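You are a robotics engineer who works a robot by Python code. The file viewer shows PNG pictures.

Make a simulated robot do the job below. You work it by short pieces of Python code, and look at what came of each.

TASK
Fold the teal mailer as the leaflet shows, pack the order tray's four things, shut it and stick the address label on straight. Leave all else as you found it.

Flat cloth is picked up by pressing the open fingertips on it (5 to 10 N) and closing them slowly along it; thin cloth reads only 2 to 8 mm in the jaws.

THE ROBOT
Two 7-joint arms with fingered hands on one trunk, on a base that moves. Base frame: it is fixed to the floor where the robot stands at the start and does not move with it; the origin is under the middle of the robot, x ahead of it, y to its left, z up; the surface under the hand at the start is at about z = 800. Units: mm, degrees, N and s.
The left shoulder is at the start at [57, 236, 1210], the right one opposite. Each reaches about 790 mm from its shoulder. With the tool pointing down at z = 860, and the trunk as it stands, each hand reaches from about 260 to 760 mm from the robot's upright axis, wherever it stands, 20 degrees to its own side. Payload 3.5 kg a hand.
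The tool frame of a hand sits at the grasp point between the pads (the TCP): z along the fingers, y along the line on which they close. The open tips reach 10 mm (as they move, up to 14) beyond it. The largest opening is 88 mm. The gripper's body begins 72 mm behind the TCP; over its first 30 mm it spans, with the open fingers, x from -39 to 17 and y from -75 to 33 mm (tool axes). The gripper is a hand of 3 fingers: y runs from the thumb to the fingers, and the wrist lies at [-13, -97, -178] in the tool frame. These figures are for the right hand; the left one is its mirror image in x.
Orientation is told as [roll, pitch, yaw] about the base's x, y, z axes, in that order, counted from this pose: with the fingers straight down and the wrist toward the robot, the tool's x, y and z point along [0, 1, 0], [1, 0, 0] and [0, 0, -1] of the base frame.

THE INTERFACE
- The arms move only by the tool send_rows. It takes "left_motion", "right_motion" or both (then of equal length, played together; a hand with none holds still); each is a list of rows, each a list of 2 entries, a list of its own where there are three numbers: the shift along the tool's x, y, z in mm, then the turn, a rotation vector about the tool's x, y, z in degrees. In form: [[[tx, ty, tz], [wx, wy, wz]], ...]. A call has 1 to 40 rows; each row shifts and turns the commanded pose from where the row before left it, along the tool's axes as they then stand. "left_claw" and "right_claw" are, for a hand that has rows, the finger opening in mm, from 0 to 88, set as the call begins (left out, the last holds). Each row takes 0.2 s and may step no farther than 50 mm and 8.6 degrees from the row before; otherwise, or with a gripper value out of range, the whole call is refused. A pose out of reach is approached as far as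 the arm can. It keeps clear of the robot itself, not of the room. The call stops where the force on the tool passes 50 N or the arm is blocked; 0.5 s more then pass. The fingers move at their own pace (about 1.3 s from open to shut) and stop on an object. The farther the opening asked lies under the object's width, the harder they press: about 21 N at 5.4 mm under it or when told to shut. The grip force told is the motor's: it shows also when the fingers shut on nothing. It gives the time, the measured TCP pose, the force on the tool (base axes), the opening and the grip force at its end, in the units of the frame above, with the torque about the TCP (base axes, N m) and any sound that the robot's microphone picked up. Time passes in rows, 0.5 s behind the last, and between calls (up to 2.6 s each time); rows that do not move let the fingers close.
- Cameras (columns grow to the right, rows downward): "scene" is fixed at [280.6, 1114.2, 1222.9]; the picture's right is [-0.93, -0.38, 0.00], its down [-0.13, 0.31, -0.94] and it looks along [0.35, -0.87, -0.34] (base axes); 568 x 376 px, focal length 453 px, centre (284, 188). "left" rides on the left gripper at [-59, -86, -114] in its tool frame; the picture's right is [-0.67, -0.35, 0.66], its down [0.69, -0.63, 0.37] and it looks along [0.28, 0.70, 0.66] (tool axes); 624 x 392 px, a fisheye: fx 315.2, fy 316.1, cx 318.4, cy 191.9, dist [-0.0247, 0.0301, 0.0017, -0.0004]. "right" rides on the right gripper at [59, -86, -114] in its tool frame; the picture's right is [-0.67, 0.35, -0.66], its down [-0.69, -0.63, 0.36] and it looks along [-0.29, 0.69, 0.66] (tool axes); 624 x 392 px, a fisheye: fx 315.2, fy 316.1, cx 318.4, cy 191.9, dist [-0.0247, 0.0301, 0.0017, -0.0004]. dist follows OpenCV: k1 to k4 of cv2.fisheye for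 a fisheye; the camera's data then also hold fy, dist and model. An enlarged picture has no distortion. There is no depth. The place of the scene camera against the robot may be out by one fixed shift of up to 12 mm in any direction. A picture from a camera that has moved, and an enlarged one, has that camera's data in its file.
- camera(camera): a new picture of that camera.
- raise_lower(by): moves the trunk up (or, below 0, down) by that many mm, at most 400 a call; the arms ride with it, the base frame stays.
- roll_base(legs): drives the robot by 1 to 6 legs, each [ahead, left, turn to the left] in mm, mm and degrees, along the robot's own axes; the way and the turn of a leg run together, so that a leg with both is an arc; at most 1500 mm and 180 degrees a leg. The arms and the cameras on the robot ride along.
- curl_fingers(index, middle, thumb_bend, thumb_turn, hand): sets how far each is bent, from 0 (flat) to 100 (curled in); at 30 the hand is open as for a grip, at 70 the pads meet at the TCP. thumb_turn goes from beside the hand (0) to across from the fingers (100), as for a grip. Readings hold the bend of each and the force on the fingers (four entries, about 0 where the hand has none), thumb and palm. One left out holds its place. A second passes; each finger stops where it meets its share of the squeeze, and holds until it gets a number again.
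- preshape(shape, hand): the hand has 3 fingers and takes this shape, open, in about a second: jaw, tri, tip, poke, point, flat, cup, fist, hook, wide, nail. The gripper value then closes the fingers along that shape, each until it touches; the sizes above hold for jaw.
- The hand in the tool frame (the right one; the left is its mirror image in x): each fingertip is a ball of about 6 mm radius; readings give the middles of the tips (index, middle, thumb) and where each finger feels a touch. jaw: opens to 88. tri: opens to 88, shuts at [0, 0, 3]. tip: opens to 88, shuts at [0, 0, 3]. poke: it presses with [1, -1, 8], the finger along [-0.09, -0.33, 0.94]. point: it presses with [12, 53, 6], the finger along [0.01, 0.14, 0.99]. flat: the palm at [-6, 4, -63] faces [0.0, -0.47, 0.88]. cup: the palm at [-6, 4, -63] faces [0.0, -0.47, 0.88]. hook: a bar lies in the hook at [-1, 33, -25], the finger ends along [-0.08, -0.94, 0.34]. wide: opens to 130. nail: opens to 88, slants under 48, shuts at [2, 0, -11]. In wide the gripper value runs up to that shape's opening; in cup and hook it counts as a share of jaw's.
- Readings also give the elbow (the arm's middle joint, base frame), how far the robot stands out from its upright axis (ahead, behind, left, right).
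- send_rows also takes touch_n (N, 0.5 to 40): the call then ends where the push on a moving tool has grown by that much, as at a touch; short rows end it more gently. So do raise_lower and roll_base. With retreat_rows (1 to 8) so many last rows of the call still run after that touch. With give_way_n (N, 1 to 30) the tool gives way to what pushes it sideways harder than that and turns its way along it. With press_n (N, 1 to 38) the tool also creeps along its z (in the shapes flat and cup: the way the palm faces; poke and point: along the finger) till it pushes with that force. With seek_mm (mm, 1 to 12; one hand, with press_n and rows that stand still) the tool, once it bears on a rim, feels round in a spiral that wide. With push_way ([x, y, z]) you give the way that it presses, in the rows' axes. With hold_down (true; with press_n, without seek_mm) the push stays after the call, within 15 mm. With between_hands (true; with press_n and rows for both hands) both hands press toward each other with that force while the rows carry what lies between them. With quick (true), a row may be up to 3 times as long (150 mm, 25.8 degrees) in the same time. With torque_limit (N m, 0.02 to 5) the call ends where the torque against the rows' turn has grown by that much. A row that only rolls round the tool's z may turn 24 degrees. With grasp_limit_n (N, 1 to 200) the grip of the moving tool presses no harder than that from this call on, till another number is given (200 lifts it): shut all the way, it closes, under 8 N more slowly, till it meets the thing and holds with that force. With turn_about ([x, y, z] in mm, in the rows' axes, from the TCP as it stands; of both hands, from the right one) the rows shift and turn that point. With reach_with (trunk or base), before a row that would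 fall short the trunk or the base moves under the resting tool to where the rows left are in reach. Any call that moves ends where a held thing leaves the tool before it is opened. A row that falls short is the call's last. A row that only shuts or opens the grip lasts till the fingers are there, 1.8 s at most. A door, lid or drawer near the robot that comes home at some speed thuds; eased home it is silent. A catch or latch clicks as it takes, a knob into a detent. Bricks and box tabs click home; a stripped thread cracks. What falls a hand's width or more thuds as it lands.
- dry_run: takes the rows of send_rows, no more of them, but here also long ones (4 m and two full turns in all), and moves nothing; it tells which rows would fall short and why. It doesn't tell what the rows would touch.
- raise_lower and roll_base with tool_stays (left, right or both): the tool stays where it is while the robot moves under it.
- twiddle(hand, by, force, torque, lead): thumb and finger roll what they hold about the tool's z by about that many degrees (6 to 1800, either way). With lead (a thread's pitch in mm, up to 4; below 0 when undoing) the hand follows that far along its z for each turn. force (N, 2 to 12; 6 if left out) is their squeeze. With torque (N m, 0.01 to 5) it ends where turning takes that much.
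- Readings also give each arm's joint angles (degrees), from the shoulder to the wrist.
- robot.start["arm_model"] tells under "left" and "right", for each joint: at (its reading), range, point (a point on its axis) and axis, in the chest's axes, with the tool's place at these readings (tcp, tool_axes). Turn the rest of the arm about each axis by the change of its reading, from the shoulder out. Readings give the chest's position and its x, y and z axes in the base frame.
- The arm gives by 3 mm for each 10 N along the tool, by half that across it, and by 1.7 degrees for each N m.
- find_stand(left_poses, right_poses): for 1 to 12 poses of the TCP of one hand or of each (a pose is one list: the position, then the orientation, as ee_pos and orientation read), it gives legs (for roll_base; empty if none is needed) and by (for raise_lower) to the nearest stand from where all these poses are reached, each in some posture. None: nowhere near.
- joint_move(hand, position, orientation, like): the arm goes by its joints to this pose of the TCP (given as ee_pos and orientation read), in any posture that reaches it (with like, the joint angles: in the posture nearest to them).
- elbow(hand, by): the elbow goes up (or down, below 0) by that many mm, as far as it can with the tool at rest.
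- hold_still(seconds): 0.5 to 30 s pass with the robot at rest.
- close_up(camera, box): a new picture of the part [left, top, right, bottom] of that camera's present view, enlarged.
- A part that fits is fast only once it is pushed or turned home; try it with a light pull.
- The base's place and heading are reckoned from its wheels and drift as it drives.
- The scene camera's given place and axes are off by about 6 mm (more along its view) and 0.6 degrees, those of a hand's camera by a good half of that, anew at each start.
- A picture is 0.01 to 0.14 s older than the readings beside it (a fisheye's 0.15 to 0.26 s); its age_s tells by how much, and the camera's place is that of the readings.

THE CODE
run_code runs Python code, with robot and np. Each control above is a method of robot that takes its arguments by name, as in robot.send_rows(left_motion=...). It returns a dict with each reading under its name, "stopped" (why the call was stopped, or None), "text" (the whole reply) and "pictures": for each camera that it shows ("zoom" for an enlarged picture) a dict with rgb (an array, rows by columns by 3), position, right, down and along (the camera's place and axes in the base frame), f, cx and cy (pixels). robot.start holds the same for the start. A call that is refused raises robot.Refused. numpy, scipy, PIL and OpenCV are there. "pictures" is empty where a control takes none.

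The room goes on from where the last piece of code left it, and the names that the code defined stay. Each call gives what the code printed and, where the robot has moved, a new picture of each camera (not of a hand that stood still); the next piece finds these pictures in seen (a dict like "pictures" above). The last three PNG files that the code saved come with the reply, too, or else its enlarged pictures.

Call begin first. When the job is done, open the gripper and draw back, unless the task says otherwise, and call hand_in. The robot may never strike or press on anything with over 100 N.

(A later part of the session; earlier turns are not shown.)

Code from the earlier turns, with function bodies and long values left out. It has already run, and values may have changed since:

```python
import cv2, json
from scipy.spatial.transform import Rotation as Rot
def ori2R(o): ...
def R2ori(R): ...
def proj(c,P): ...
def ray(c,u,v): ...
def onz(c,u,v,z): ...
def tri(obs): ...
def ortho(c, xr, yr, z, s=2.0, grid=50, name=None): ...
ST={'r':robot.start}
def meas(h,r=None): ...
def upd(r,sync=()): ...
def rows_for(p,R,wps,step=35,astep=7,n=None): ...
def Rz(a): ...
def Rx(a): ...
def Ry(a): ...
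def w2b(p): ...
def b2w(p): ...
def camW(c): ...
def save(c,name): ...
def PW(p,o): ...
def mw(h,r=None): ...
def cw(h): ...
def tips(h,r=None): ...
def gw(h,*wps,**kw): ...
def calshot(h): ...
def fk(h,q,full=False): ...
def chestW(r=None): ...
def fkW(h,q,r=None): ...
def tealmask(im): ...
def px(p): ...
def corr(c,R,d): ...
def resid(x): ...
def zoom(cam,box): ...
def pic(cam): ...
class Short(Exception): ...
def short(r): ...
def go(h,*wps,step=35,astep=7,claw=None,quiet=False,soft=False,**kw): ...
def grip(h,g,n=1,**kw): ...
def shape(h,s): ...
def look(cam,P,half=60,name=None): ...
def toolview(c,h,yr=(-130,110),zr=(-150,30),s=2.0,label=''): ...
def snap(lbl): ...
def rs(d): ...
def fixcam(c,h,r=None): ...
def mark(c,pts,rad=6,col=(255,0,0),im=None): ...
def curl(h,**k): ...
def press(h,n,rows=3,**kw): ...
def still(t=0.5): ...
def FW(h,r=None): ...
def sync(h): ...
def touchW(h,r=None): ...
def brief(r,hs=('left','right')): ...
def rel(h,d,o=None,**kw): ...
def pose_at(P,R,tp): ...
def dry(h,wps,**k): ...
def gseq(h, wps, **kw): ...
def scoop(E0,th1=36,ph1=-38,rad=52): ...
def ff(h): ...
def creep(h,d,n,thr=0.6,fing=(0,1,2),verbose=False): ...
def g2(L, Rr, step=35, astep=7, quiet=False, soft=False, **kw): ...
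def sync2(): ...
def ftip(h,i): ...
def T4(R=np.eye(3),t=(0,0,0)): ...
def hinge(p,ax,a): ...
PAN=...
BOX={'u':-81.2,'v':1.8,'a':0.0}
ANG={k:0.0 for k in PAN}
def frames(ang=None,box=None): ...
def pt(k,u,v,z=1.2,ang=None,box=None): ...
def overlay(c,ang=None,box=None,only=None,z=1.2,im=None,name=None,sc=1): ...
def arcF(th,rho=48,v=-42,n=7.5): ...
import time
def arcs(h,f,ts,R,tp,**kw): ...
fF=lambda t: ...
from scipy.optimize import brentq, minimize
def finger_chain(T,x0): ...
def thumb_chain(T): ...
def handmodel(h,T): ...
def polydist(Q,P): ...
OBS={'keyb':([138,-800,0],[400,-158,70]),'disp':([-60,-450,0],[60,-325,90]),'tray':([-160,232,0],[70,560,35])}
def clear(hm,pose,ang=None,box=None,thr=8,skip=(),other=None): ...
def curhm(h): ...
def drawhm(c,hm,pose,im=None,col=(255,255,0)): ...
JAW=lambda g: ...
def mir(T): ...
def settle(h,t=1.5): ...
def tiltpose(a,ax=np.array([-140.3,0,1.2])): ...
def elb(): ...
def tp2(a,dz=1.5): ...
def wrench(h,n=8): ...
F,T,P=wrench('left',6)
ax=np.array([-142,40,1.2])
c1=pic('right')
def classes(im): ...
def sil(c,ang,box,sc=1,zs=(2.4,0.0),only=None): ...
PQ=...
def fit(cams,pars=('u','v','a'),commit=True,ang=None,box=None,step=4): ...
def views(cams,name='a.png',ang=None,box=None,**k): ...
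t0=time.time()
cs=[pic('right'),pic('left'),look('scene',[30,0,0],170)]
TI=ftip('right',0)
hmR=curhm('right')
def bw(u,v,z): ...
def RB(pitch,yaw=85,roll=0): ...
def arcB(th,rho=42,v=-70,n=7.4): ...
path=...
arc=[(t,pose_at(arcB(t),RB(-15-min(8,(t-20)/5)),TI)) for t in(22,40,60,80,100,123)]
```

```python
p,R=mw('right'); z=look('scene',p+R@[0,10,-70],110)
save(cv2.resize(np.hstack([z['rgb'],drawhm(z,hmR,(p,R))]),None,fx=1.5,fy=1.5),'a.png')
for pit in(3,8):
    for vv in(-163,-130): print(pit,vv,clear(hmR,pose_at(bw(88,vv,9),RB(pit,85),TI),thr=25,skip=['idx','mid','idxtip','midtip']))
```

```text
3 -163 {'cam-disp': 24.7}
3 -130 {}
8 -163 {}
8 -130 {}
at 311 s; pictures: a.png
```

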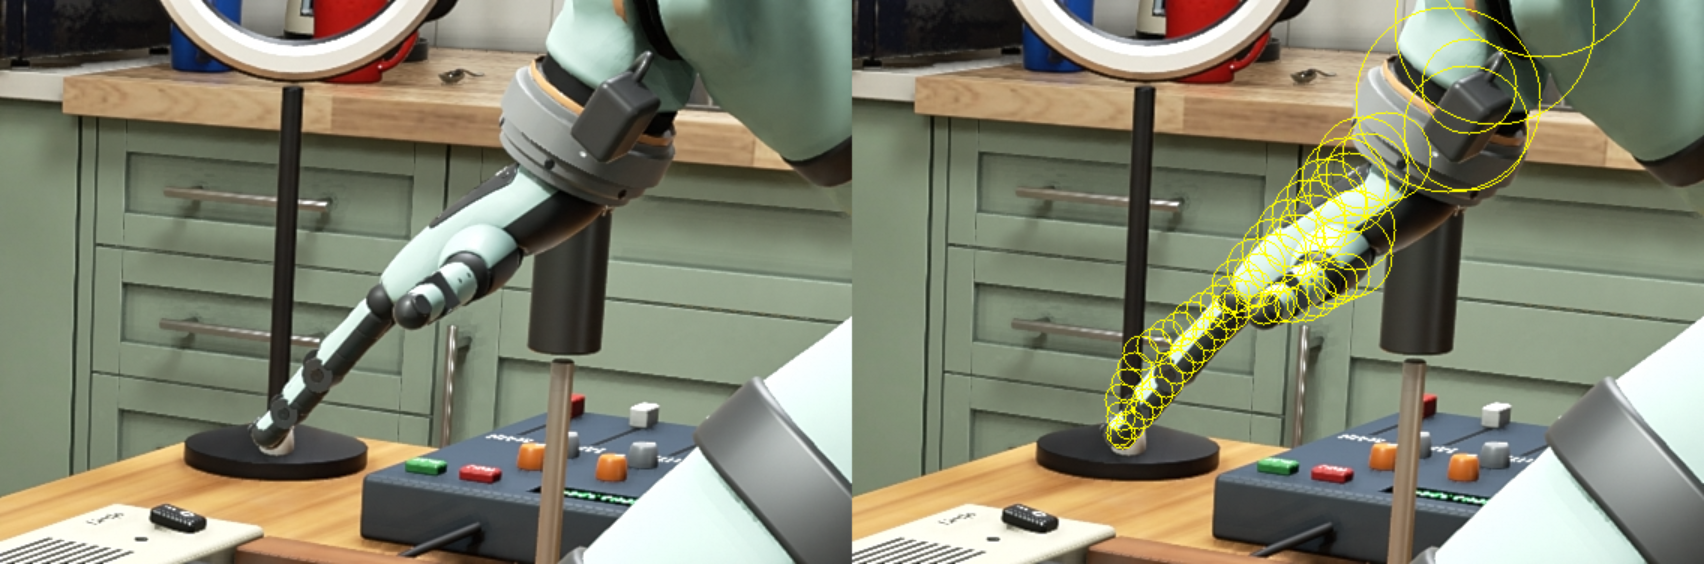

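```python
def finger_chain(T,x0):
    M=np.array([x0,27,-69.]); L=[41,19,12.6] if x0>0 else [46,21.5,14]; d=np.array(T[1:])-M[1:]; D=min(np.linalg.norm(d),sum(L)-.05)
    def fw(a): 
        an=np.cumsum([0,a,0.75*a]); return np.cumsum(np.array(L)[:,None]*np.c_[np.cos(an),np.sin(an)],0)
    a=brentq(lambda a:np.linalg.norm(fw(a)[-1])-D,0,2.2); P=fw(a)
    r=np.arctan2(d[1],d[0])-np.arctan2(P[-1,1],P[-1,0]); P=P@np.array([[np.cos(r),np.sin(r)],[-np.sin(r),np.cos(r)]])+M[1:]
    return [M]+[np.array([x0+(T[0]-x0)*f,*P[i]]) for i,f in enumerate((.55,.82))]+[np.array(T,float)]
hmR=curhm('right'); sync('right')
gw('right',pose_at(bw(88,-165,110),RB(3),TI)); sync('right')
gw('right',pose_at(bw(88,-165,16),RB(3),TI),step=15); sync('right'); print(tips('right')); elb()
p0,R0_=cw('left'); LP0=(p0.copy(),R0_.copy())
gw('left',(p0+[8,0,80],Ry(10)@R0_),step=8); still()
cs=[pic('right'),look('scene',[30,0,30],170)]; views(cs,box={'pitch':13.5,'z':67})
```

```text
t=314.0 r: p=[  -4.  -257.6   98.7] o=[-0.1  2.8 82. ] F=[ 0.5  0.1 -0.3] gap=129.0 ff=[0.0, 0.1, 0.0, 0.0, 0.0, 0.1]
t=316.2 r: p=[  -3.7 -258.3   -2. ] o=[-0.1  2.9 82.1] F=[ 0.2  0.5 -1.2] gap=129.0 ff=[0.1, 0.0, 0.0, 0.1, 0.1, 0.0]
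[[  -2.5 -175.5   15.6]
 [  17.2 -170.5    9.7]
 [ -97.8 -268.4   68.8]]
{'left': ([-243.0, 334.0, 183.0], [40.9, 29.4, -75.0, 127.0, 46.4, -126.8, 131.9]), 'right': ([-290.0, -357.0, 146.0], [23.8, 23.9, 1.2, 83.4, 94.5, -114.1, -35.6])}
t=319.4 l: p=[-131.5   38.5  120.8] o=[-0.   7.8  0.1] F=[-0.3  0.9  0.1] gap=0.0 ff=[9.4, 4.8, 0.0, 0.0, 14.0, 0.0] touch=[[-132.8, 35.6, 118.1], [-131.2, 48.0, 117.5], [-134.7, 38.8, 119.7]]
at 320 s; pictures: scene, right, left, a.png
```

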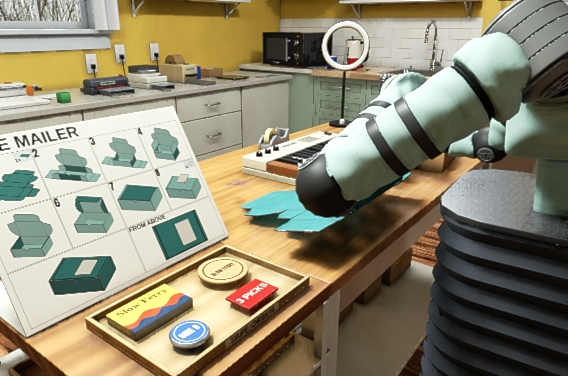

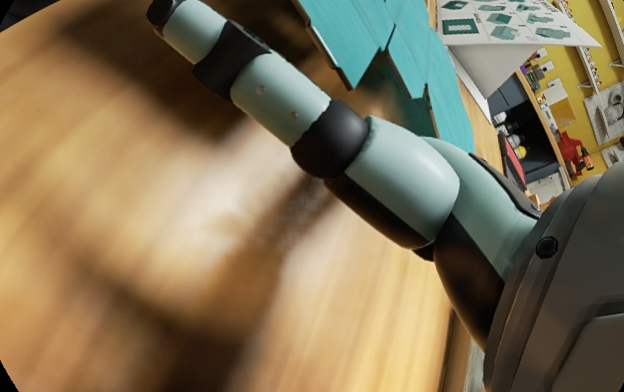

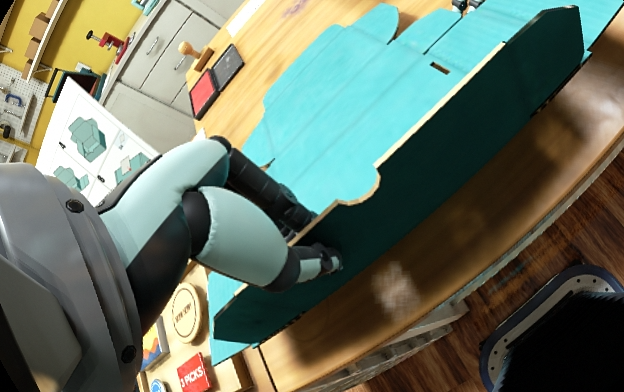

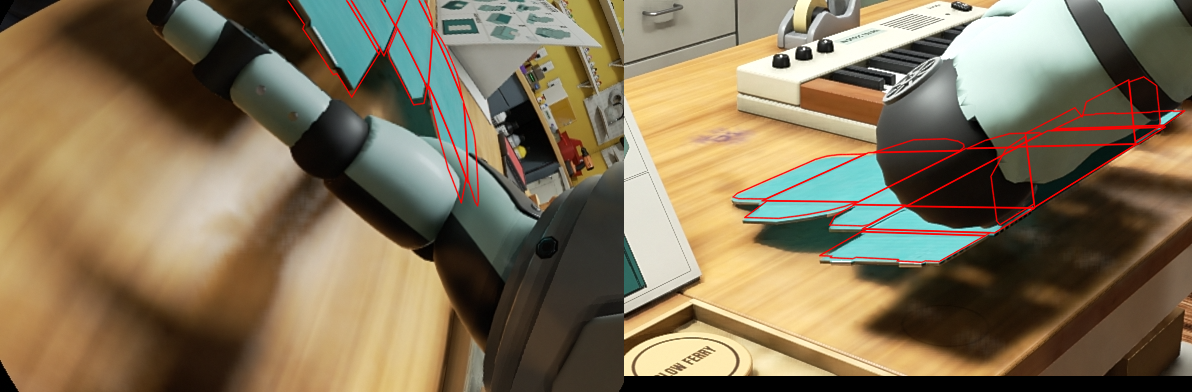

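```python
gw('right',pose_at(bw(88,-126,11.5),RB(-6),TI),step=8); print(tips('right'))
gw('left',(LP0[0]+[0,0,-0.5],LP0[1]),step=6); brief(ST['r'],('right',))
r=grip('left',30,n=3); sync('left'); rel('left',[0,0,60],soft=True,quiet=True); grip('left',55)
gw('left',([-70,10,110],[0,5,-60]),quiet=True); still()
cs=[pic('left'),look('scene',[30,0,10],170)]; fit(cs,('u','v','a','B','beR'),ang={'B':3,'beR':10}); views(cs); print(tips('right'),ff('right'))
```

```text
t=321.5 r: p=[  -0.9 -211.2  -15.7] o=[ 0.2 -5.8 82.7] F=[-0.4  0.6 -1.1] gap=129.0 ff=[0.1, 0.0, 0.0, 0.0, 0.0, 0.0]
[[  -0.8 -131.9   14. ]
 [  18.9 -125.9    9.2]
 [ -95.5 -234.3   50.3]]
t=324.6 l: p=[-141.9   38.2   41.4] o=[-0.2 -2.2 -0.1] F=[0.6 0.4 1.9] gap=0.0 ff=[10.0, 4.9, 0.0, 0.0, 14.7, 0.0] touch=[[-142.5, 35.7, 38.2], [-141.6, 46.9, 38.0], [-146.2, 39.8, 39.7]]
t=324.6 r: p=[  -1.  -211.3  -15.8] o=[ 0.4 -5.7 82.4] F=[-0.  -0.8 -1.8] gap=129.0 ff=[0.7, 0.1, 0.0, 0.1, 0.0, 0.0] touch=[[-2.4, -149.4, 31.6], None, None]
fit {'u': -77.6, 'v': -2.0, 'a': -0.1, 'B': 1.1, 'beR': 16.0}
[[  -0.5 -131.8   13.7]
 [  19.2 -125.9    8.8]
 [ -95.2 -233.9   50.7]] [0.3 0.  0.1]
at 332 s; pictures: scene, right, left, a.png
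```

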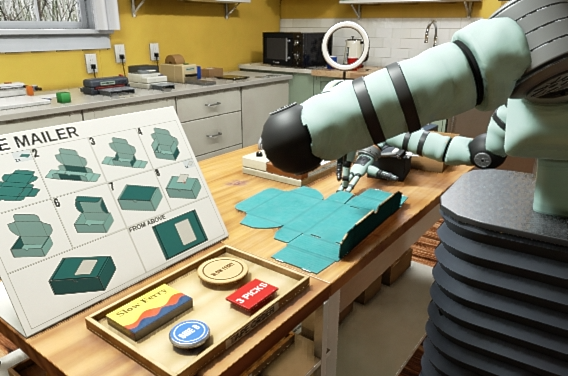

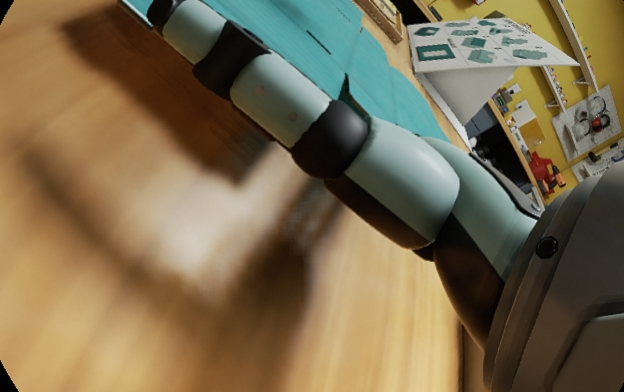

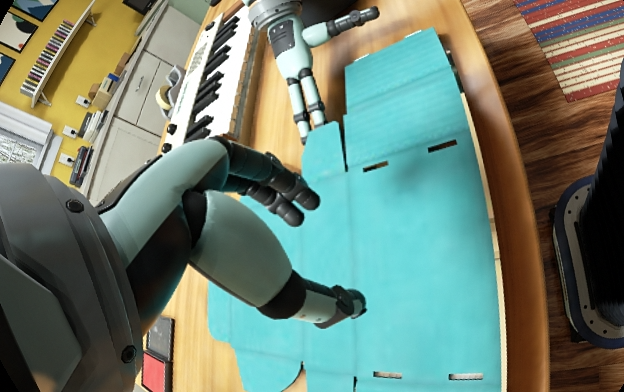

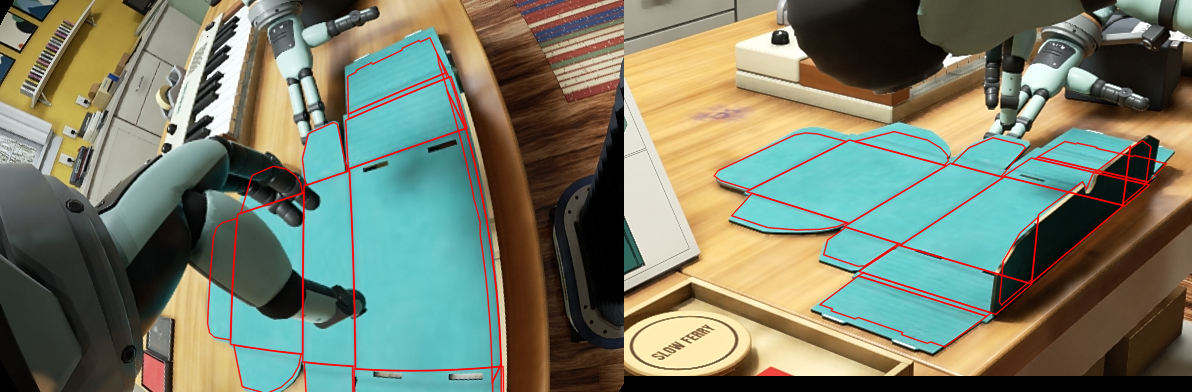

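```python
sync2()
gw('left',([-60,5,50],[0,0,-78]),quiet=True); sync('left'); gw('left',([-60,5,15],[0,0,-78]),step=8,soft=True)
press('left',22,rows=6,hold_down=True); brief(ST['r'],('right',))
cs=[pic('left'),look('scene',[30,0,10],170)]; fit(cs,('u','v','a','B','beR'),ang={'B':5,'beR':25}); views(cs)
```

```text
t=334.9 l: p=[-60.2   4.8  18.1] o=[  0.    0.2 -78.2] F=[ 0.3 -0.1  0.3] gap=52.9 ff=[0.1, 0.6, 0.1, 0.1, 0.0, 0.0] touch=[None, [-47.5, -26.5, 7.8], None]
t=336.4 l: p=[-60.1   4.7  12.5] o=[  0.1  -0.1 -78. ] F=[-0.1  1.  15.7] gap=55.2 ff=[3.7, 7.8, 0.0, 0.0, 12.6, 0.1] touch=[[-60.9, -30.8, 3.0], [-46.3, -25.3, 3.9], [-70.5, 41.9, 3.2]]
t=336.4 r: p=[  -1.9 -210.2  -15.5] o=[ 0.3 -5.6 82.6] F=[ 0.2 -0.5 -0.9] gap=129.1 ff=[0.9, 0.0, 0.0, 0.0, 0.0, 0.0] touch=[[-2.0, -133.2, 20.2], None, None]
fit {'u': -84.8, 'v': 6.9, 'a': -1.8, 'B': 0.4, 'beR': 28.4}
at 336 s; pictures: scene, left, a.png
```

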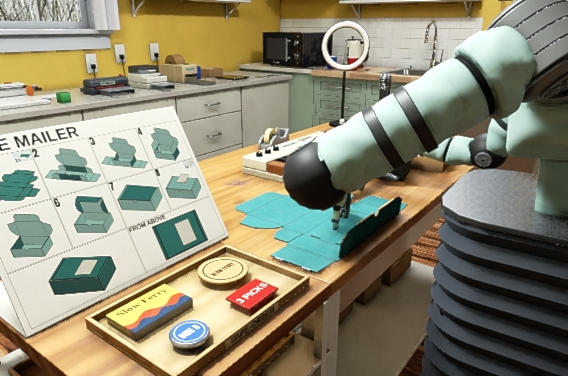

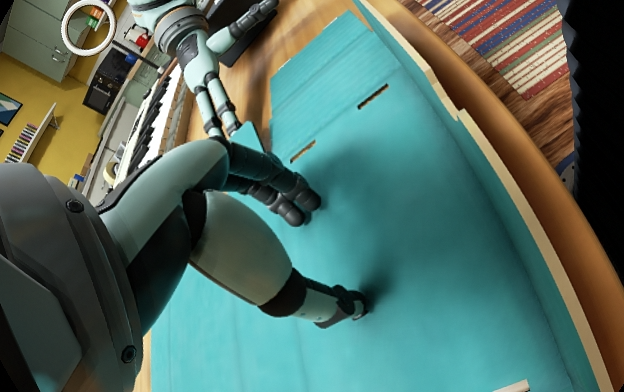

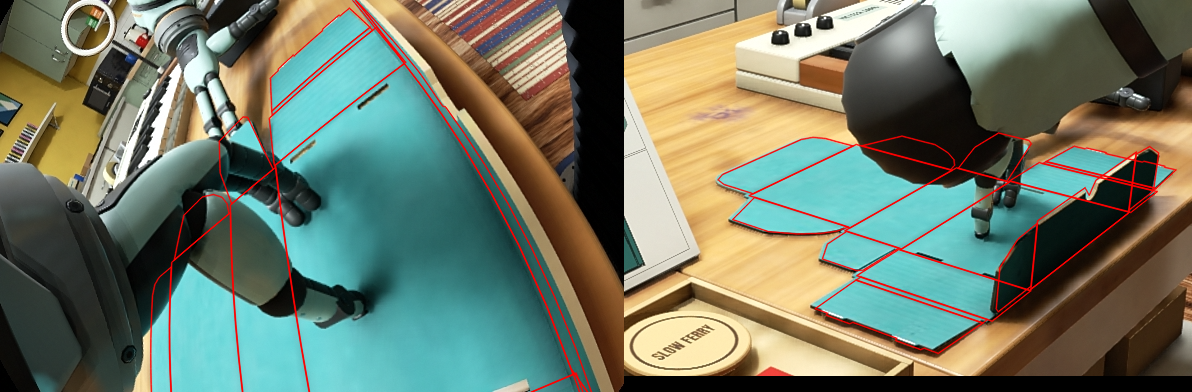

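```python
sync('right')
pth=[pose_at(bw(90,-120,10.5),RB(-10),TI),pose_at(bw(95,-102,9),RB(-15),TI),pose_at(bw(99,-86,8.5),RB(-18),TI),pose_at(bw(101,-70,8.5),RB(-20),TI)]
for ps in pth: print(clear(hmR,ps,skip=['idx','mid','idxtip','midtip'],thr=22))
for ps in pth:
    gw('right',ps,step=5); print(tips('right')[:2])
cs=[pic('left'),look('scene',[30,0,30],170)]; fit(cs,('u','v','a','B','beR'),ang={'B':18,'beR':25}); views(cs)
```

```text
{}
{'thumb-iR': 17.3, 'thumbtip-iR': 17.3, 'thumb-table': 19.5, 'thumbtip-table': 19.5, 'wrist-disp': 12.3}
{'palm-beR': 11.1, 'thenar-iR': 16.2, 'thumb-iR': 10.1, 'thumbtip-iR': 10.1, 'thenar-table': 15.5, 'thumb-table': 12.5, 'thumbtip-table': 12.5, 'wrist-disp': 12.7}
{'palm-beR': -0.3, 'thumbtip-sR': 21.4, 'thenar-iR': 12.9, 'thumb-iR': 5.7, 'thumbtip-iR': 5.7, 'thenar-table': 11.1, 'thumb-table': 8.1, 'thumbtip-table': 8.1, 'wrist-disp': 20.8}
t=338.2 r: p=[   3.9 -192.5  -22.3] o=[  0.3 -10.   82.8] F=[ 1.2 -1.5 -1.1] gap=129.0 ff=[0.0, 1.6, 0.0, 0.0, 0.1, 0.1] touch=[None, [19.0, -117.2, 20.9], None]
[[   4.4 -115.7   12.4]
 [  24.5 -109.9    7.7]]
t=339.6 r: p=[   7.  -172.4  -30.3] o=[ -0.1 -15.4  82.9] F=[-0.5 -4.4 -1.8] gap=128.9 ff=[1.2, 4.1, 0.0, 0.1, 0.0, 0.1] touch=[[3.1, -92.0, 12.6], [23.1, -90.2, 8.0], None]
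[[  6.  -98.4  10.7]
 [ 25.9 -93.5   5. ]]
t=340.8 r: p=[  12.6 -155.2  -35.6] o=[  0.1 -18.1  82.8] F=[ 0.7 -6.5 -3.9] gap=127.9 ff=[6.2, 1.7, 0.0, 0.0, 0.0, 0.0] touch=[[8.6, -83.8, 10.2], [29.3, -77.0, 8.1], None]
[[ 11.9 -86.2   5.7]
 [ 32.2 -78.    5. ]]
t=342.1 r: p=[  16.5 -141.1  -38.4] o=[  0.  -20.6  82.8] F=[  2.5 -12.   -2.1] gap=128.0 ff=[13.5, 0.9, 0.1, 0.0, 0.0, 0.0] touch=[[14.6, -72.7, 7.6], [30.8, -75.8, 17.1], None]
[[ 17.9 -73.8   3.8]
 [ 36.7 -66.6   5.2]]
fit {'u': -85.3, 'v': 11.0, 'a': 2.3, 'B': 14.8, 'beR': 23.9}
at 342 s; pictures: scene, right, left, a.png
```

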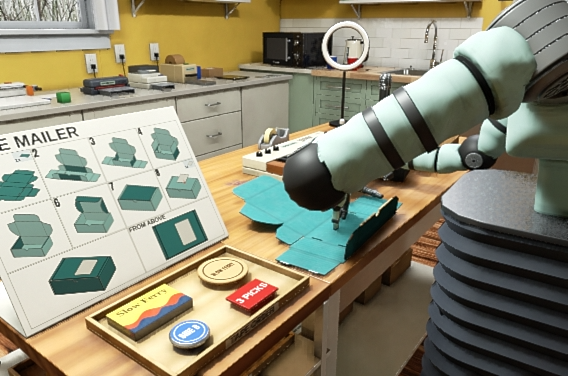

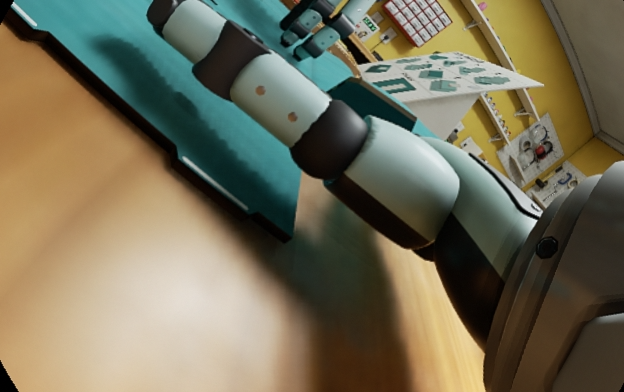

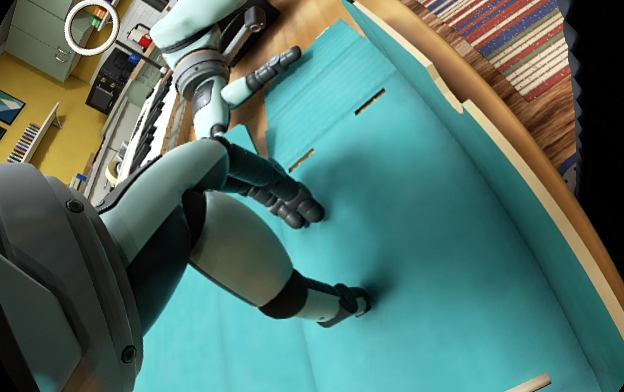

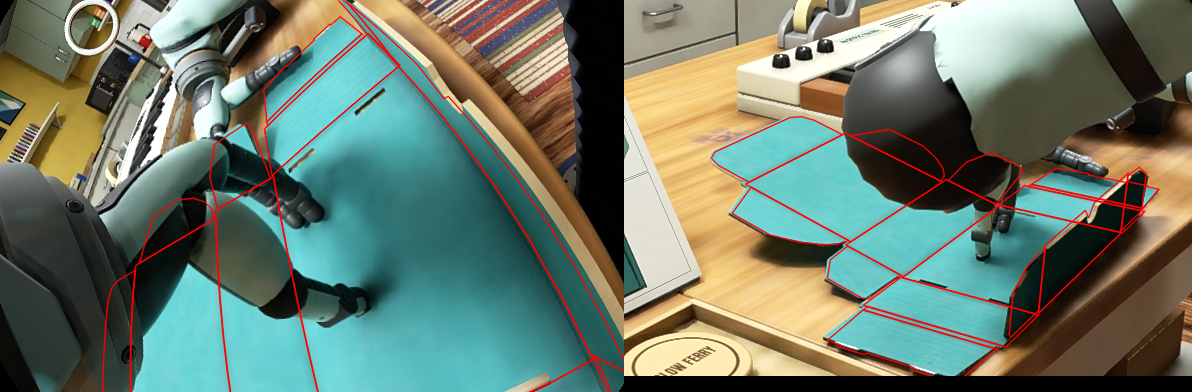

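```python
def w2box(P): F=frames()['base']; return (np.asarray(P)-F[:3,3])@F[:3,:3]
def rep(h,i=0):
    T=tips(h)[i]; q=w2box(T); print('  tip',T,'box',q,'ff',ff(h),'F',FW(h),'touch',touchW(h),'other',ff('left' if h=='right' else 'right'))
rel('right',[0,-8,1.5],step=3,quiet=True); rep('right')
print(w2box(cw('right')[0]+cw('right')[1]@TI))
for t,vv in((28,-84),(36,-84),(45,-83),(55,-80)):
    gw('right',pose_at(arcB(t,v=vv),RB(-20,83),TI),step=4,quiet=True); rep('right')
cs=[pic('left'),look('scene',[0,0,70],170)]; fit(cs,('u','v','a','B','beR'),ang={'B':45,'beR':25}); views(cs)
```

```text
tip [ 17.8 -75.2   6.9] box [ 99.6 -90.3   6.9] ff [5.1 1.1 0.1] F [ 1.2  0.2 -5.2] touch [[13.3, -72.7, 11.9], [29.6, -76.0, 17.9], None] other [13.1  3.   6.8]
[ 95.7 -89.3  10. ]
  tip [ 17.4 -73.5   5.6] box [ 99.2 -88.6   5.6] ff [6.9 3.7 0. ] F [-2.4 -6.3 -6.9] touch [[14.2, -71.0, 11.7], [36.5, -73.7, 19.8], None] other [14.1  3.   6.3]
  tip [ 16.7 -72.9  10. ] box [ 98.5 -88.   10. ] ff [8.2 1.9 0.1] F [-2.  -5.5 -7.7] touch [[11.6, -70.5, 15.1], [34.6, -72.4, 25.5], None] other [14.   3.1  6.1]
  tip [ 16.8 -75.   15.6] box [ 98.6 -90.1  15.6] ff [9.1 0.2 0. ] F [ 0.3 -7.5 -7.3] touch [[12.5, -72.3, 20.4], None, None] other [14.3  3.1  6.1]
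  tip [ 12.7 -74.   20.8] box [ 94.5 -88.9  20.8] ff [11.7  0.5  0.1] F [  2.5 -11.1  -5.3] touch [[10.5, -70.0, 24.7], [24.0, -70.2, 36.2], None] other [14.2  2.9  4.3]
fit {'u': -85.2, 'v': 15.4, 'a': 2.6, 'B': 39.2, 'beR': 28.9}
at 347 s; pictures: scene, right, a.png
```

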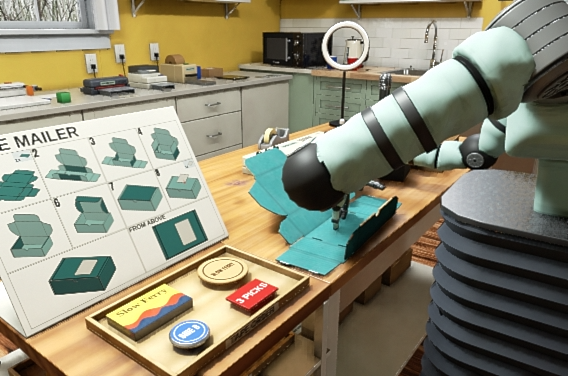

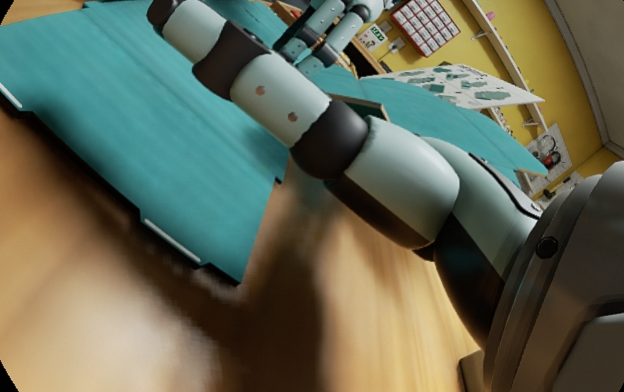

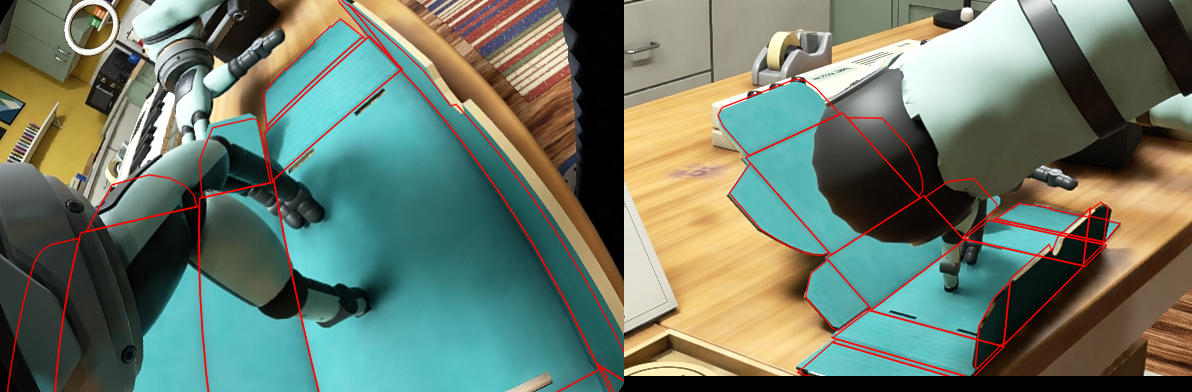

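```python
vv=w2box(cw('right')[0]+cw('right')[1]@TI)[1]; print(vv)
vv-=6
for t in(55,62,70,78,86,94):
    gw('right',pose_at(arcB(t,v=vv),RB(-20,83),TI),step=4,quiet=True); still(); rep('right')
    vv+=np.clip((FW('right')[1]+2.5)*0.6,-3,1.5)
cs=[pic('left'),look('scene',[0,0,90],190)]; fit(cs,('u','v','a','B','beR'),ang={'B':78,'beR':25}); views(cs)
```

```text
-84.89612491339665
  tip [ 11.3 -76.1  23.1] box [ 92.1 -95.9  23.1] ff [7.4 0.1 0.1] F [ 1.6 -1.4 -6.4] touch [[7.3, -72.1, 27.1], None, None] other [12.8  3.   5.5]
  tip [  8.5 -74.9  25.2] box [ 89.5 -94.6  25.2] ff [7.3 0.  0. ] F [ 1.9 -3.8 -6.6] touch [[6.4, -71.2, 30.1], None, None] other [12.9  3.1  5.3]
  tip [  5.3 -74.5  29.9] box [ 86.2 -94.   29.9] ff [6.5 0.2 0. ] F [ 3.  -2.1 -5.4] touch [[2.2, -72.2, 35.3], None, None] other [12.8  3.1  5.5]
  tip [ -0.3 -75.7  35.1] box [ 80.6 -94.9  35.1] ff [5.3 0.  0. ] F [ 3.8 -2.1 -4. ] touch [[-4.7, -73.5, 39.4], None, None] other [12.9  3.   5.4]
  tip [ -4.8 -75.6  37.6] box [ 76.2 -94.7  37.6] ff [5.7 0.  0. ] F [ 3.7 -3.7 -3. ] touch [[-7.7, -73.4, 40.7], None, None] other [13.1  3.   5.1]
  tip [-11.5 -75.6  41.8] box [ 69.5 -94.3  41.8] ff [5. 0. 0.] F [ 4.1 -2.8 -2.6] touch [[-16.3, -73.4, 44.0], None, None] other [13.   3.   5.3]
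fit {'u': -86.2, 'v': 16.5, 'a': 2.8, 'B': 80.7, 'beR': 25.2}
at 354 s; pictures: scene, right, a.png
```

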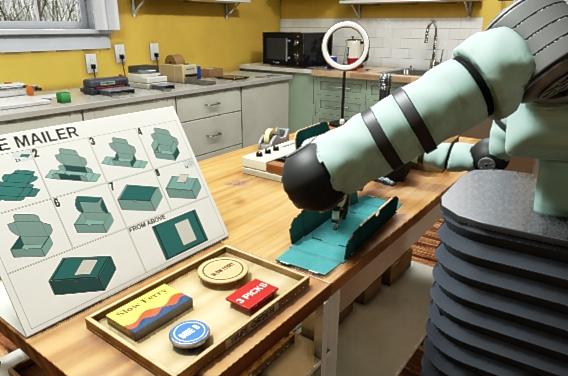

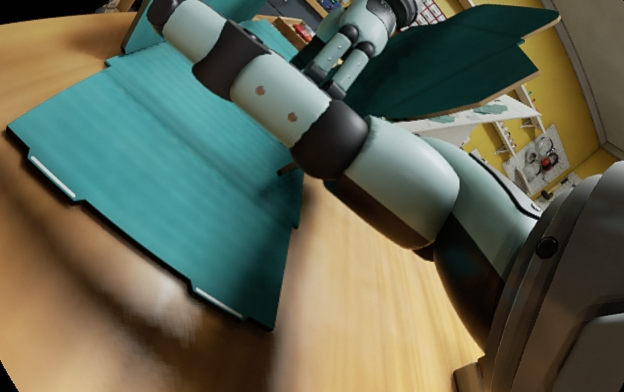

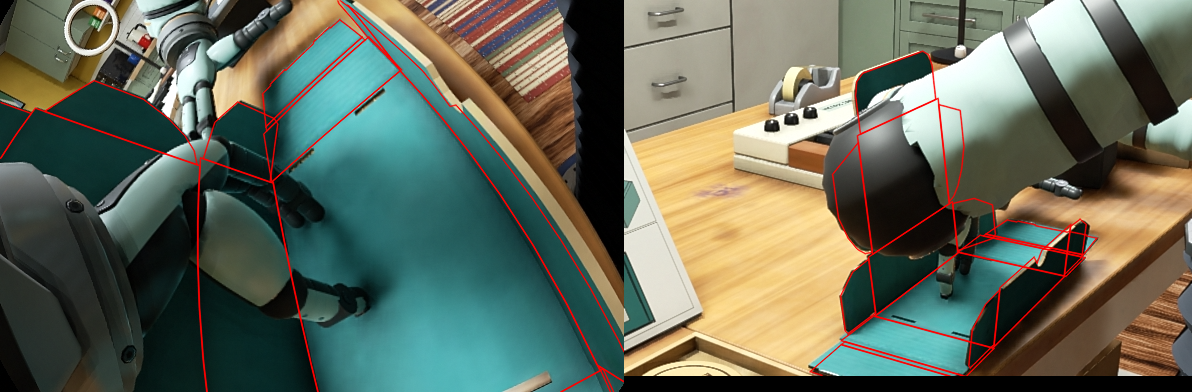

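```python
for t in(86,76,66,56,48,40):
    gw('right',pose_at(arcB(t,v=vv-(1 if t<70 else 0)),RB(-20,83),TI),step=4,quiet=True,soft=True); rep('right')
gw('right',pose_at(arcB(36,v=-110,n=12),RB(-12,83),TI),pose_at(bw(115,-175,70),RB(0,83),TI),step=10,soft=True)
sync('left'); rel('left',[0,0,30],quiet=True,soft=True); sync('left'); gw('left',([-110,90,110],[0,5,-30]),quiet=True)
gw('right',([-90,-160,130],[0,5,30]),quiet=True); still()
cs=[pic('left'),pic('right'),look('scene',[0,60,60],190)]; fit(cs,('u','v','a','B','beR','F'),ang={'B':50,'beR':5,'F':78}); views(cs)
look('scene',[-80,230,0],70,'b.png');
```

```text
tip [ -8.3 -72.   43.7] box [ 73.5 -92.2  43.7] ff [3.  0.  0.1] F [ 3.1 -2.4 -2.3] touch [[-11.9, -73.4, 47.9], None, None] other [12.6  2.9  5.5]
  tip [ -1.5 -71.4  41.2] box [ 80.3 -91.9  41.2] ff [2.2 0.  0. ] F [ 2.3 -1.8 -0.6] touch [[-5.3, -72.0, 44.8], None, None] other [12.6  2.9  5.4]
  tip [  4.1 -70.9  38.9] box [ 85.9 -91.7  38.9] ff [1.6 0.  0. ] F [ 1.1 -0.5 -1.1] touch [[-0.7, -70.0, 44.8], None, None] other [12.4  2.9  5.5]
  tip [  7.  -69.2  35.1] box [ 88.9 -90.2  35.1] ff [0.7 0.1 0. ] F [ 0.5 -0.2  0.4] touch [[2.0, -78.9, 43.8], None, None] other [12.2  2.8  5.8]
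  tip [ 12.8 -69.   32.3] box [ 94.7 -90.2  32.3] ff [0.2 0.  0. ] F [ 0.   0.3 -0.1] touch [] other [12.3  2.9  5.5]
  tip [ 17.1 -68.9  26.8] box [ 99.  -90.4  26.8] ff [0.  0.1 0. ] F [ 0.6  1.  -0.3] touch [] other [12.3  2.9  5.5]
t=362.6 r: p=[  41.1 -233.4   50.9] o=[-0.1 -0.3 85.5] F=[-0.   0.6  0.3] gap=129.0 ff=[0.1, 0.0, 0.0, 0.0, 0.0, 0.0]
fit {'u': -85.2, 'v': 15.8, 'a': 2.5, 'B': 48.6, 'beR': 26.2, 'F': 81.5}
at 369 s; pictures: scene, right, left, a.png, b.png
```

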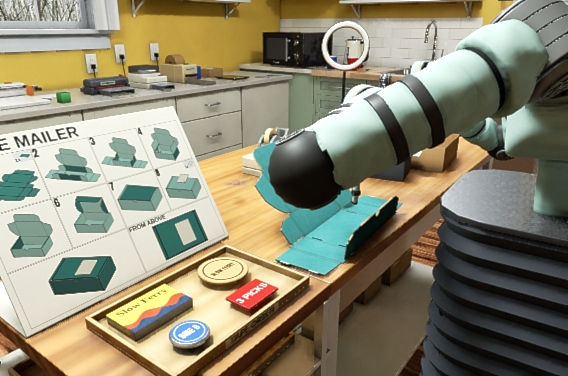

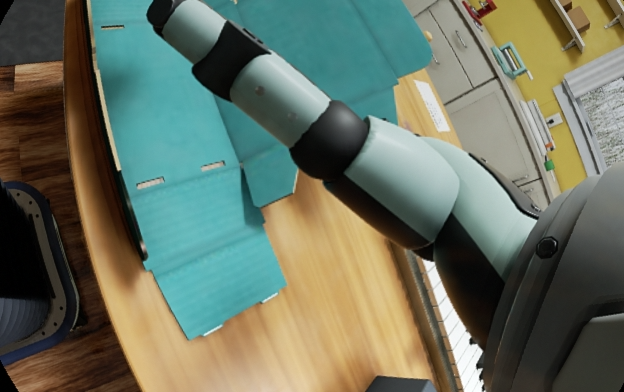

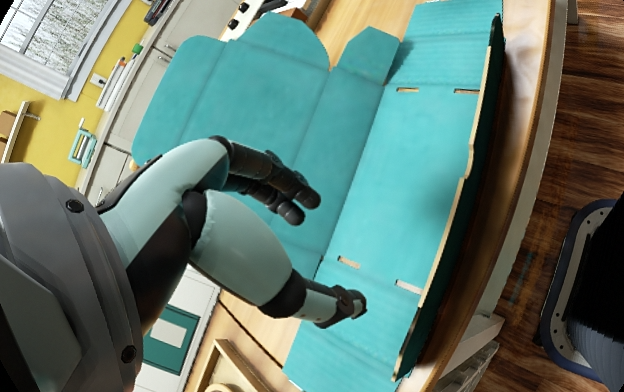

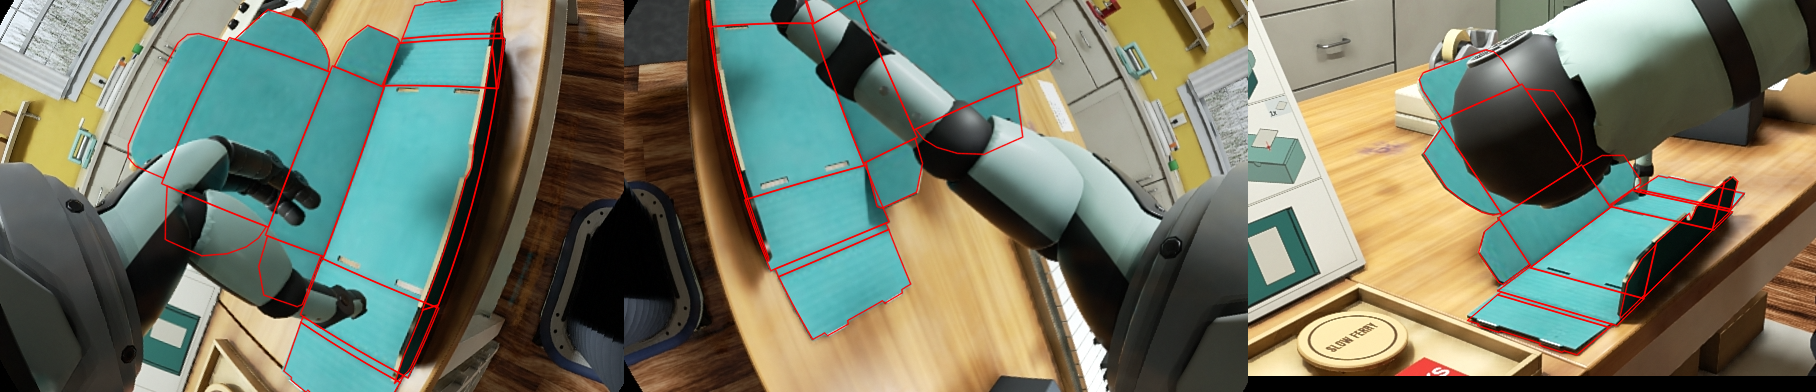

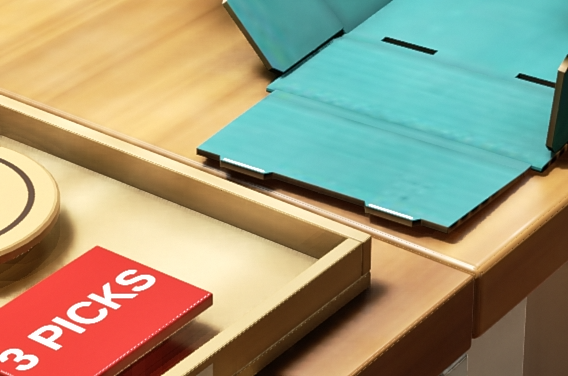

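```python
hmL=handmodel('left',mir(JAW(55)))
def holdpose(ub,vb,yaw,lean,pitch=0):
    R=Rz(BOX['a'])@ori2R([0,pitch,yaw]); R=Rot.from_rotvec(R[:,1]*np.radians(lean)).as_matrix()@R
    return pose_at(bw(ub,vb,9),R,[0,0,3])
for yaw,lean in((-70,0),(-70,12),(-55,0),(-55,12),(-80,18),(-45,8)):
  for ub,vb in((-12,25),(-5,35)):
    ps=holdpose(ub,vb,yaw,lean); 
    for lb in range(0,40,3):
        c=clear(hmL,ps,{'B':123,'lid':-lb},thr=0,skip=('idxtip','midtip','thumbtip'))
        if not any(k.split('-')[1] in('lid','tuck','dL','dR') for k in c): break
    print(yaw,lean,ub,vb,'wrist',(ps[0]+ps[1]@[13,-97,-178]).round(),'lid back',lb,clear(hmL,ps,{'B':123,'lid':-lb},thr=3,skip=('idxtip','midtip','thumbtip')))
```

```text
-70 0 -12 25 wrist [-123.  135.  190.] lid back 27 {'wrist-lid': 2.3, 'wrist-dL': 2.2}
-70 0 -5 35 wrist [-117.  145.  190.] lid back 33 {'mid-B': 0.1, 'palm-lid': 2.1, 'mid-lid': 0.1}
-70 12 -12 25 wrist [-158.  120.  189.] lid back 12 {'wrist-lid': 0.5, 'wrist-tuck': 0.5, 'wrist-dL': 2.0}
-70 12 -5 35 wrist [-152.  131.  189.] lid back 18 {}
-55 0 -12 25 wrist [-147.  125.  190.] lid back 39 {'mid-B': -1.9, 'mid-lid': -1.6}
-55 0 -5 35 wrist [-140.  135.  190.] lid back 39 {'mid-B': -7.6, 'palm-lid': 1.4, 'mid-lid': -7.6}
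-55 12 -12 25 wrist [-177.  102.  189.] lid back 9 {'palm-lid': 1.0}
-55 12 -5 35 wrist [-171.  112.  189.] lid back 39 {'mid-B': -3.0, 'mid-lid': -2.8}
-80 18 -12 25 wrist [-162.  126.  185.] lid back 12 {}
-80 18 -5 35 wrist [-155.  136.  185.] lid back 15 {}
-45 8 -12 25 wrist [-178.   97.  190.] lid back 39 {'mid-B': -3.5, 'mid-lid': -3.2}
-45 8 -5 35 wrist [-172.  107.  190.] lid back 39 {'mid-B': -7.6, 'mid-lid': -7.6}
at 369 s; pictures: none, as the robot has not moved
```

```python
HP=holdpose(-16,22,-66,13)
print(clear(hmL,HP,{'B':123,'lid':-8},thr=4,skip=('idxtip','midtip','thumbtip')))
app=[pose_at(arcB(30,45,-170,n=14)+[0,0,30],RB(-5,88),TI),pose_at(arcB(32,45,-120),RB(-12,88),TI),pose_at(arcB(34,45,-90),RB(-20,88),TI),pose_at(arcB(36,45,-58),RB(-22,88),TI)]
for ps in app: print(clear(hmR,ps,thr=12))
for t in(50,70,90,110,123): print(t,clear(hmR,pose_at(arcB(t,45,-58),RB(-22,88),TI),{'B':t},thr=8,other=(hmL,HP)))
dry('right',app+[pose_at(arcB(t,45,-58),RB(-22,88),TI) for t in(60,90,135)],step=48,astep=8.4); dry('left',[HP]);
```

```text
{'wrist-lid': 1.6, 'wrist-tuck': -0.4}
{}
{'midtip-table': 11.0}
{'idx-B': 10.3, 'idxtip-B': 9.8, 'idx-beR': 9.8, 'idxtip-beR': 9.7}
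{'idx-B': -0.9, 'idxtip-B': 5.3, 'idx-lid': 3.1, 'idxtip-lid': 9.8, 'idx-beR': -1.1, 'palm-beR': 8.0, 'idx-dR': 2.6, 'palm-dR': 7.8, 'mid-dR': 8.1}
50 {'idx-B': -7.5, 'idxtip-B': -4.3, 'mid-B': 7.6, 'idx-lid': -2.3, 'idxtip-lid': 2.1, 'mid-lid': 4.9, 'idx-beR': -6.9, 'palm-beR': 6.3, 'idx-dR': -1.4, 'palm-dR': 2.3, 'mid-dR': -0.9}
70 {'idx-B': -5.8, 'idxtip-B': -2.7, 'idx-lid': -3.2, 'idxtip-lid': 1.8, 'idx-beR': -3.8, 'idx-dR': -4.0, 'palm-dR': 6.1}
90 {'idx-B': -1.5, 'idxtip-B': -0.9, 'idx-lid': -0.8, 'idxtip-lid': 2.6, 'idx-beR': -0.1, 'idx-dR': -1.2, 'palm-dR': 6.3}
110 {'idx-B': 0.9, 'idxtip-B': 0.2, 'idx-lid': 2.6, 'idxtip-lid': 4.0, 'idx-beR': 3.7, 'idx-dR': 3.4}
123 {'idx-B': 2.0, 'idxtip-B': 0.2, 'idx-lid': 4.8, 'idxtip-lid': 5.2, 'idx-beR': 6.0, 'idx-dR': 5.8}
15 every row is in reach
right fingertips at the last pose, as now bent (base frame): [[506.0, 131.0, 841.0], [526.0, 135.0, 839.0], [401.0, 32.0, 843.0]]
6 every row is in reach
left fingertips at the last pose, as now bent (base frame): [[473.0, 186.0, 807.0], [487.0, 188.0, 809.0], [462.0, 252.0, 809.0]]
at 369 s; pictures: scene
```

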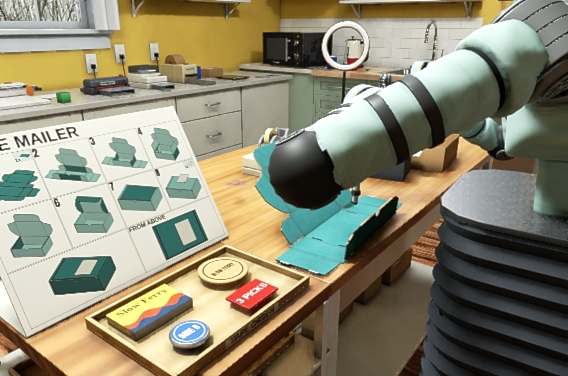

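```python
def vdown(h): return (cw(h)[1].T@np.array([0,0,-1.])).round(4).tolist()
def hold(h,ps,n=20,up=35):
    sync(h); gw(h,(ps[0]+[0,0,up],ps[1]),quiet=True); sync(h); gw(h,(ps[0]+[0,0,4],ps[1]),step=12,quiet=True,soft=True)
    return press(h,n,rows=7,hold_down=True,push_way=vdown(h))
sync2(); gw('left',(HP[0]+[0,0,80],HP[1]),quiet=True); hold('left',HP,20)
YB=96
app=[pose_at(arcB(30,45,-175,n=14)+[0,0,70],RB(-5,YB),TI),pose_at(arcB(30,45,-160,n=14)+[0,0,25],RB(-5,YB),TI),pose_at(arcB(32,45,-120),RB(-12,YB),TI),pose_at(arcB(33,45,-90),RB(-20,YB),TI),pose_at(arcB(34,45,-58),RB(-22,YB),TI)]
for ps in app: print(clear(hmR,ps,thr=10))
sync('right'); gw('right',pose_at([-30,-150,150],RB(0,60),TI),app[0],quiet=True); sync('right'); gw('right',*app[1:],step=10); rep('right')
for t in(50,62,74,86,98,108):
    gw('right',pose_at(arcB(t,45,-58),RB(-22,YB),TI),step=4,quiet=True); still(); rep('right')
cs=[pic('left'),pic('right'),look('scene',[-40,0,90],190)]; fit(cs,('u','v','a','B'),ang={'B':98}); views(cs)
```

```text
t=375.3 l: p=[-103.    37.1   13.8] o=[ 13.3  -1.1 -63.7] F=[-1.   1.6 17.4] gap=55.2 ff=[19.6, 0.1, 0.0, 0.1, 1.5, 0.1] touch=[[-92.9, 3.7, 3.2], None, [-120.2, 70.6, 3.2]]
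{}
{}
{}
{}
{'idx-B': 3.8, 'idxtip-B': 7.9, 'idx-lid': 5.7, 'idx-beR': 3.8, 'idx-dR': 4.4, 'palm-dR': 8.0}
t=383.2 r: p=[  39.4 -103.2  -27.9] o=[  0.3 -21.8  98.4] F=[ 1.3 -0.1  0.7] gap=128.9 ff=[0.0, 0.0, 0.0, 0.1, 0.1, 0.0]
  tip [ 19.3 -36.9  23.6] box [102.1 -57.2  23.6] ff [0.  0.  0.1] F [ 1.3 -0.1  0.7] touch [] other [16.4  0.   4. ]
  tip [ 12.1 -37.3  33.6] box [ 95.  -57.3  33.6] ff [1.1 0.  0. ] F [ 1.1  0.  -0.5] touch [[12.3, -71.4, 47.8], None, None] other [19.4  0.1  1.3]
  tip [  5.1 -38.2  39.9] box [ 87.9 -57.9  39.9] ff [1.3 0.  0. ] F [ 0.9  0.1 -1.2] touch [[5.5, -72.4, 57.3], None, None] other [17.2  0.   2.5]
  tip [ -0.6 -38.4  43.1] box [ 82.2 -57.8  43.1] ff [2. 0. 0.] F [ 1.2 -0.1 -2.2] touch [[-2.4, -70.6, 59.9], None, None] other [17.1  0.   1.2]
  tip [ -8.7 -40.4  46.3] box [ 74.  -59.4  46.3] ff [2.3 0.1 0.1] F [ 2.4  0.3 -0.8] touch [[-11.1, -72.9, 62.4], None, None] other [14.5  0.   4.3]
  tip [-18.6 -38.6  48.4] box [ 64.2 -57.2  48.4] ff [3. 0. 0.] F [ 3.6 -0.3 -0.6] touch [[-22.9, -39.2, 49.3], None, None] other [19.2  0.   1.4]
  tip [-23.2 -39.4  50.2] box [ 59.6 -57.8  50.2] ff [3.6 0.  0.1] F [ 3.6  0.1 -0.2] touch [[-27.6, -40.2, 49.1], None, None] other [15.1  0.1  3.8]
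fit {'u': -85.7, 'v': 17.0, 'a': 1.9, 'B': 97.0}
at 393 s; pictures: scene, right, left, a.png
```

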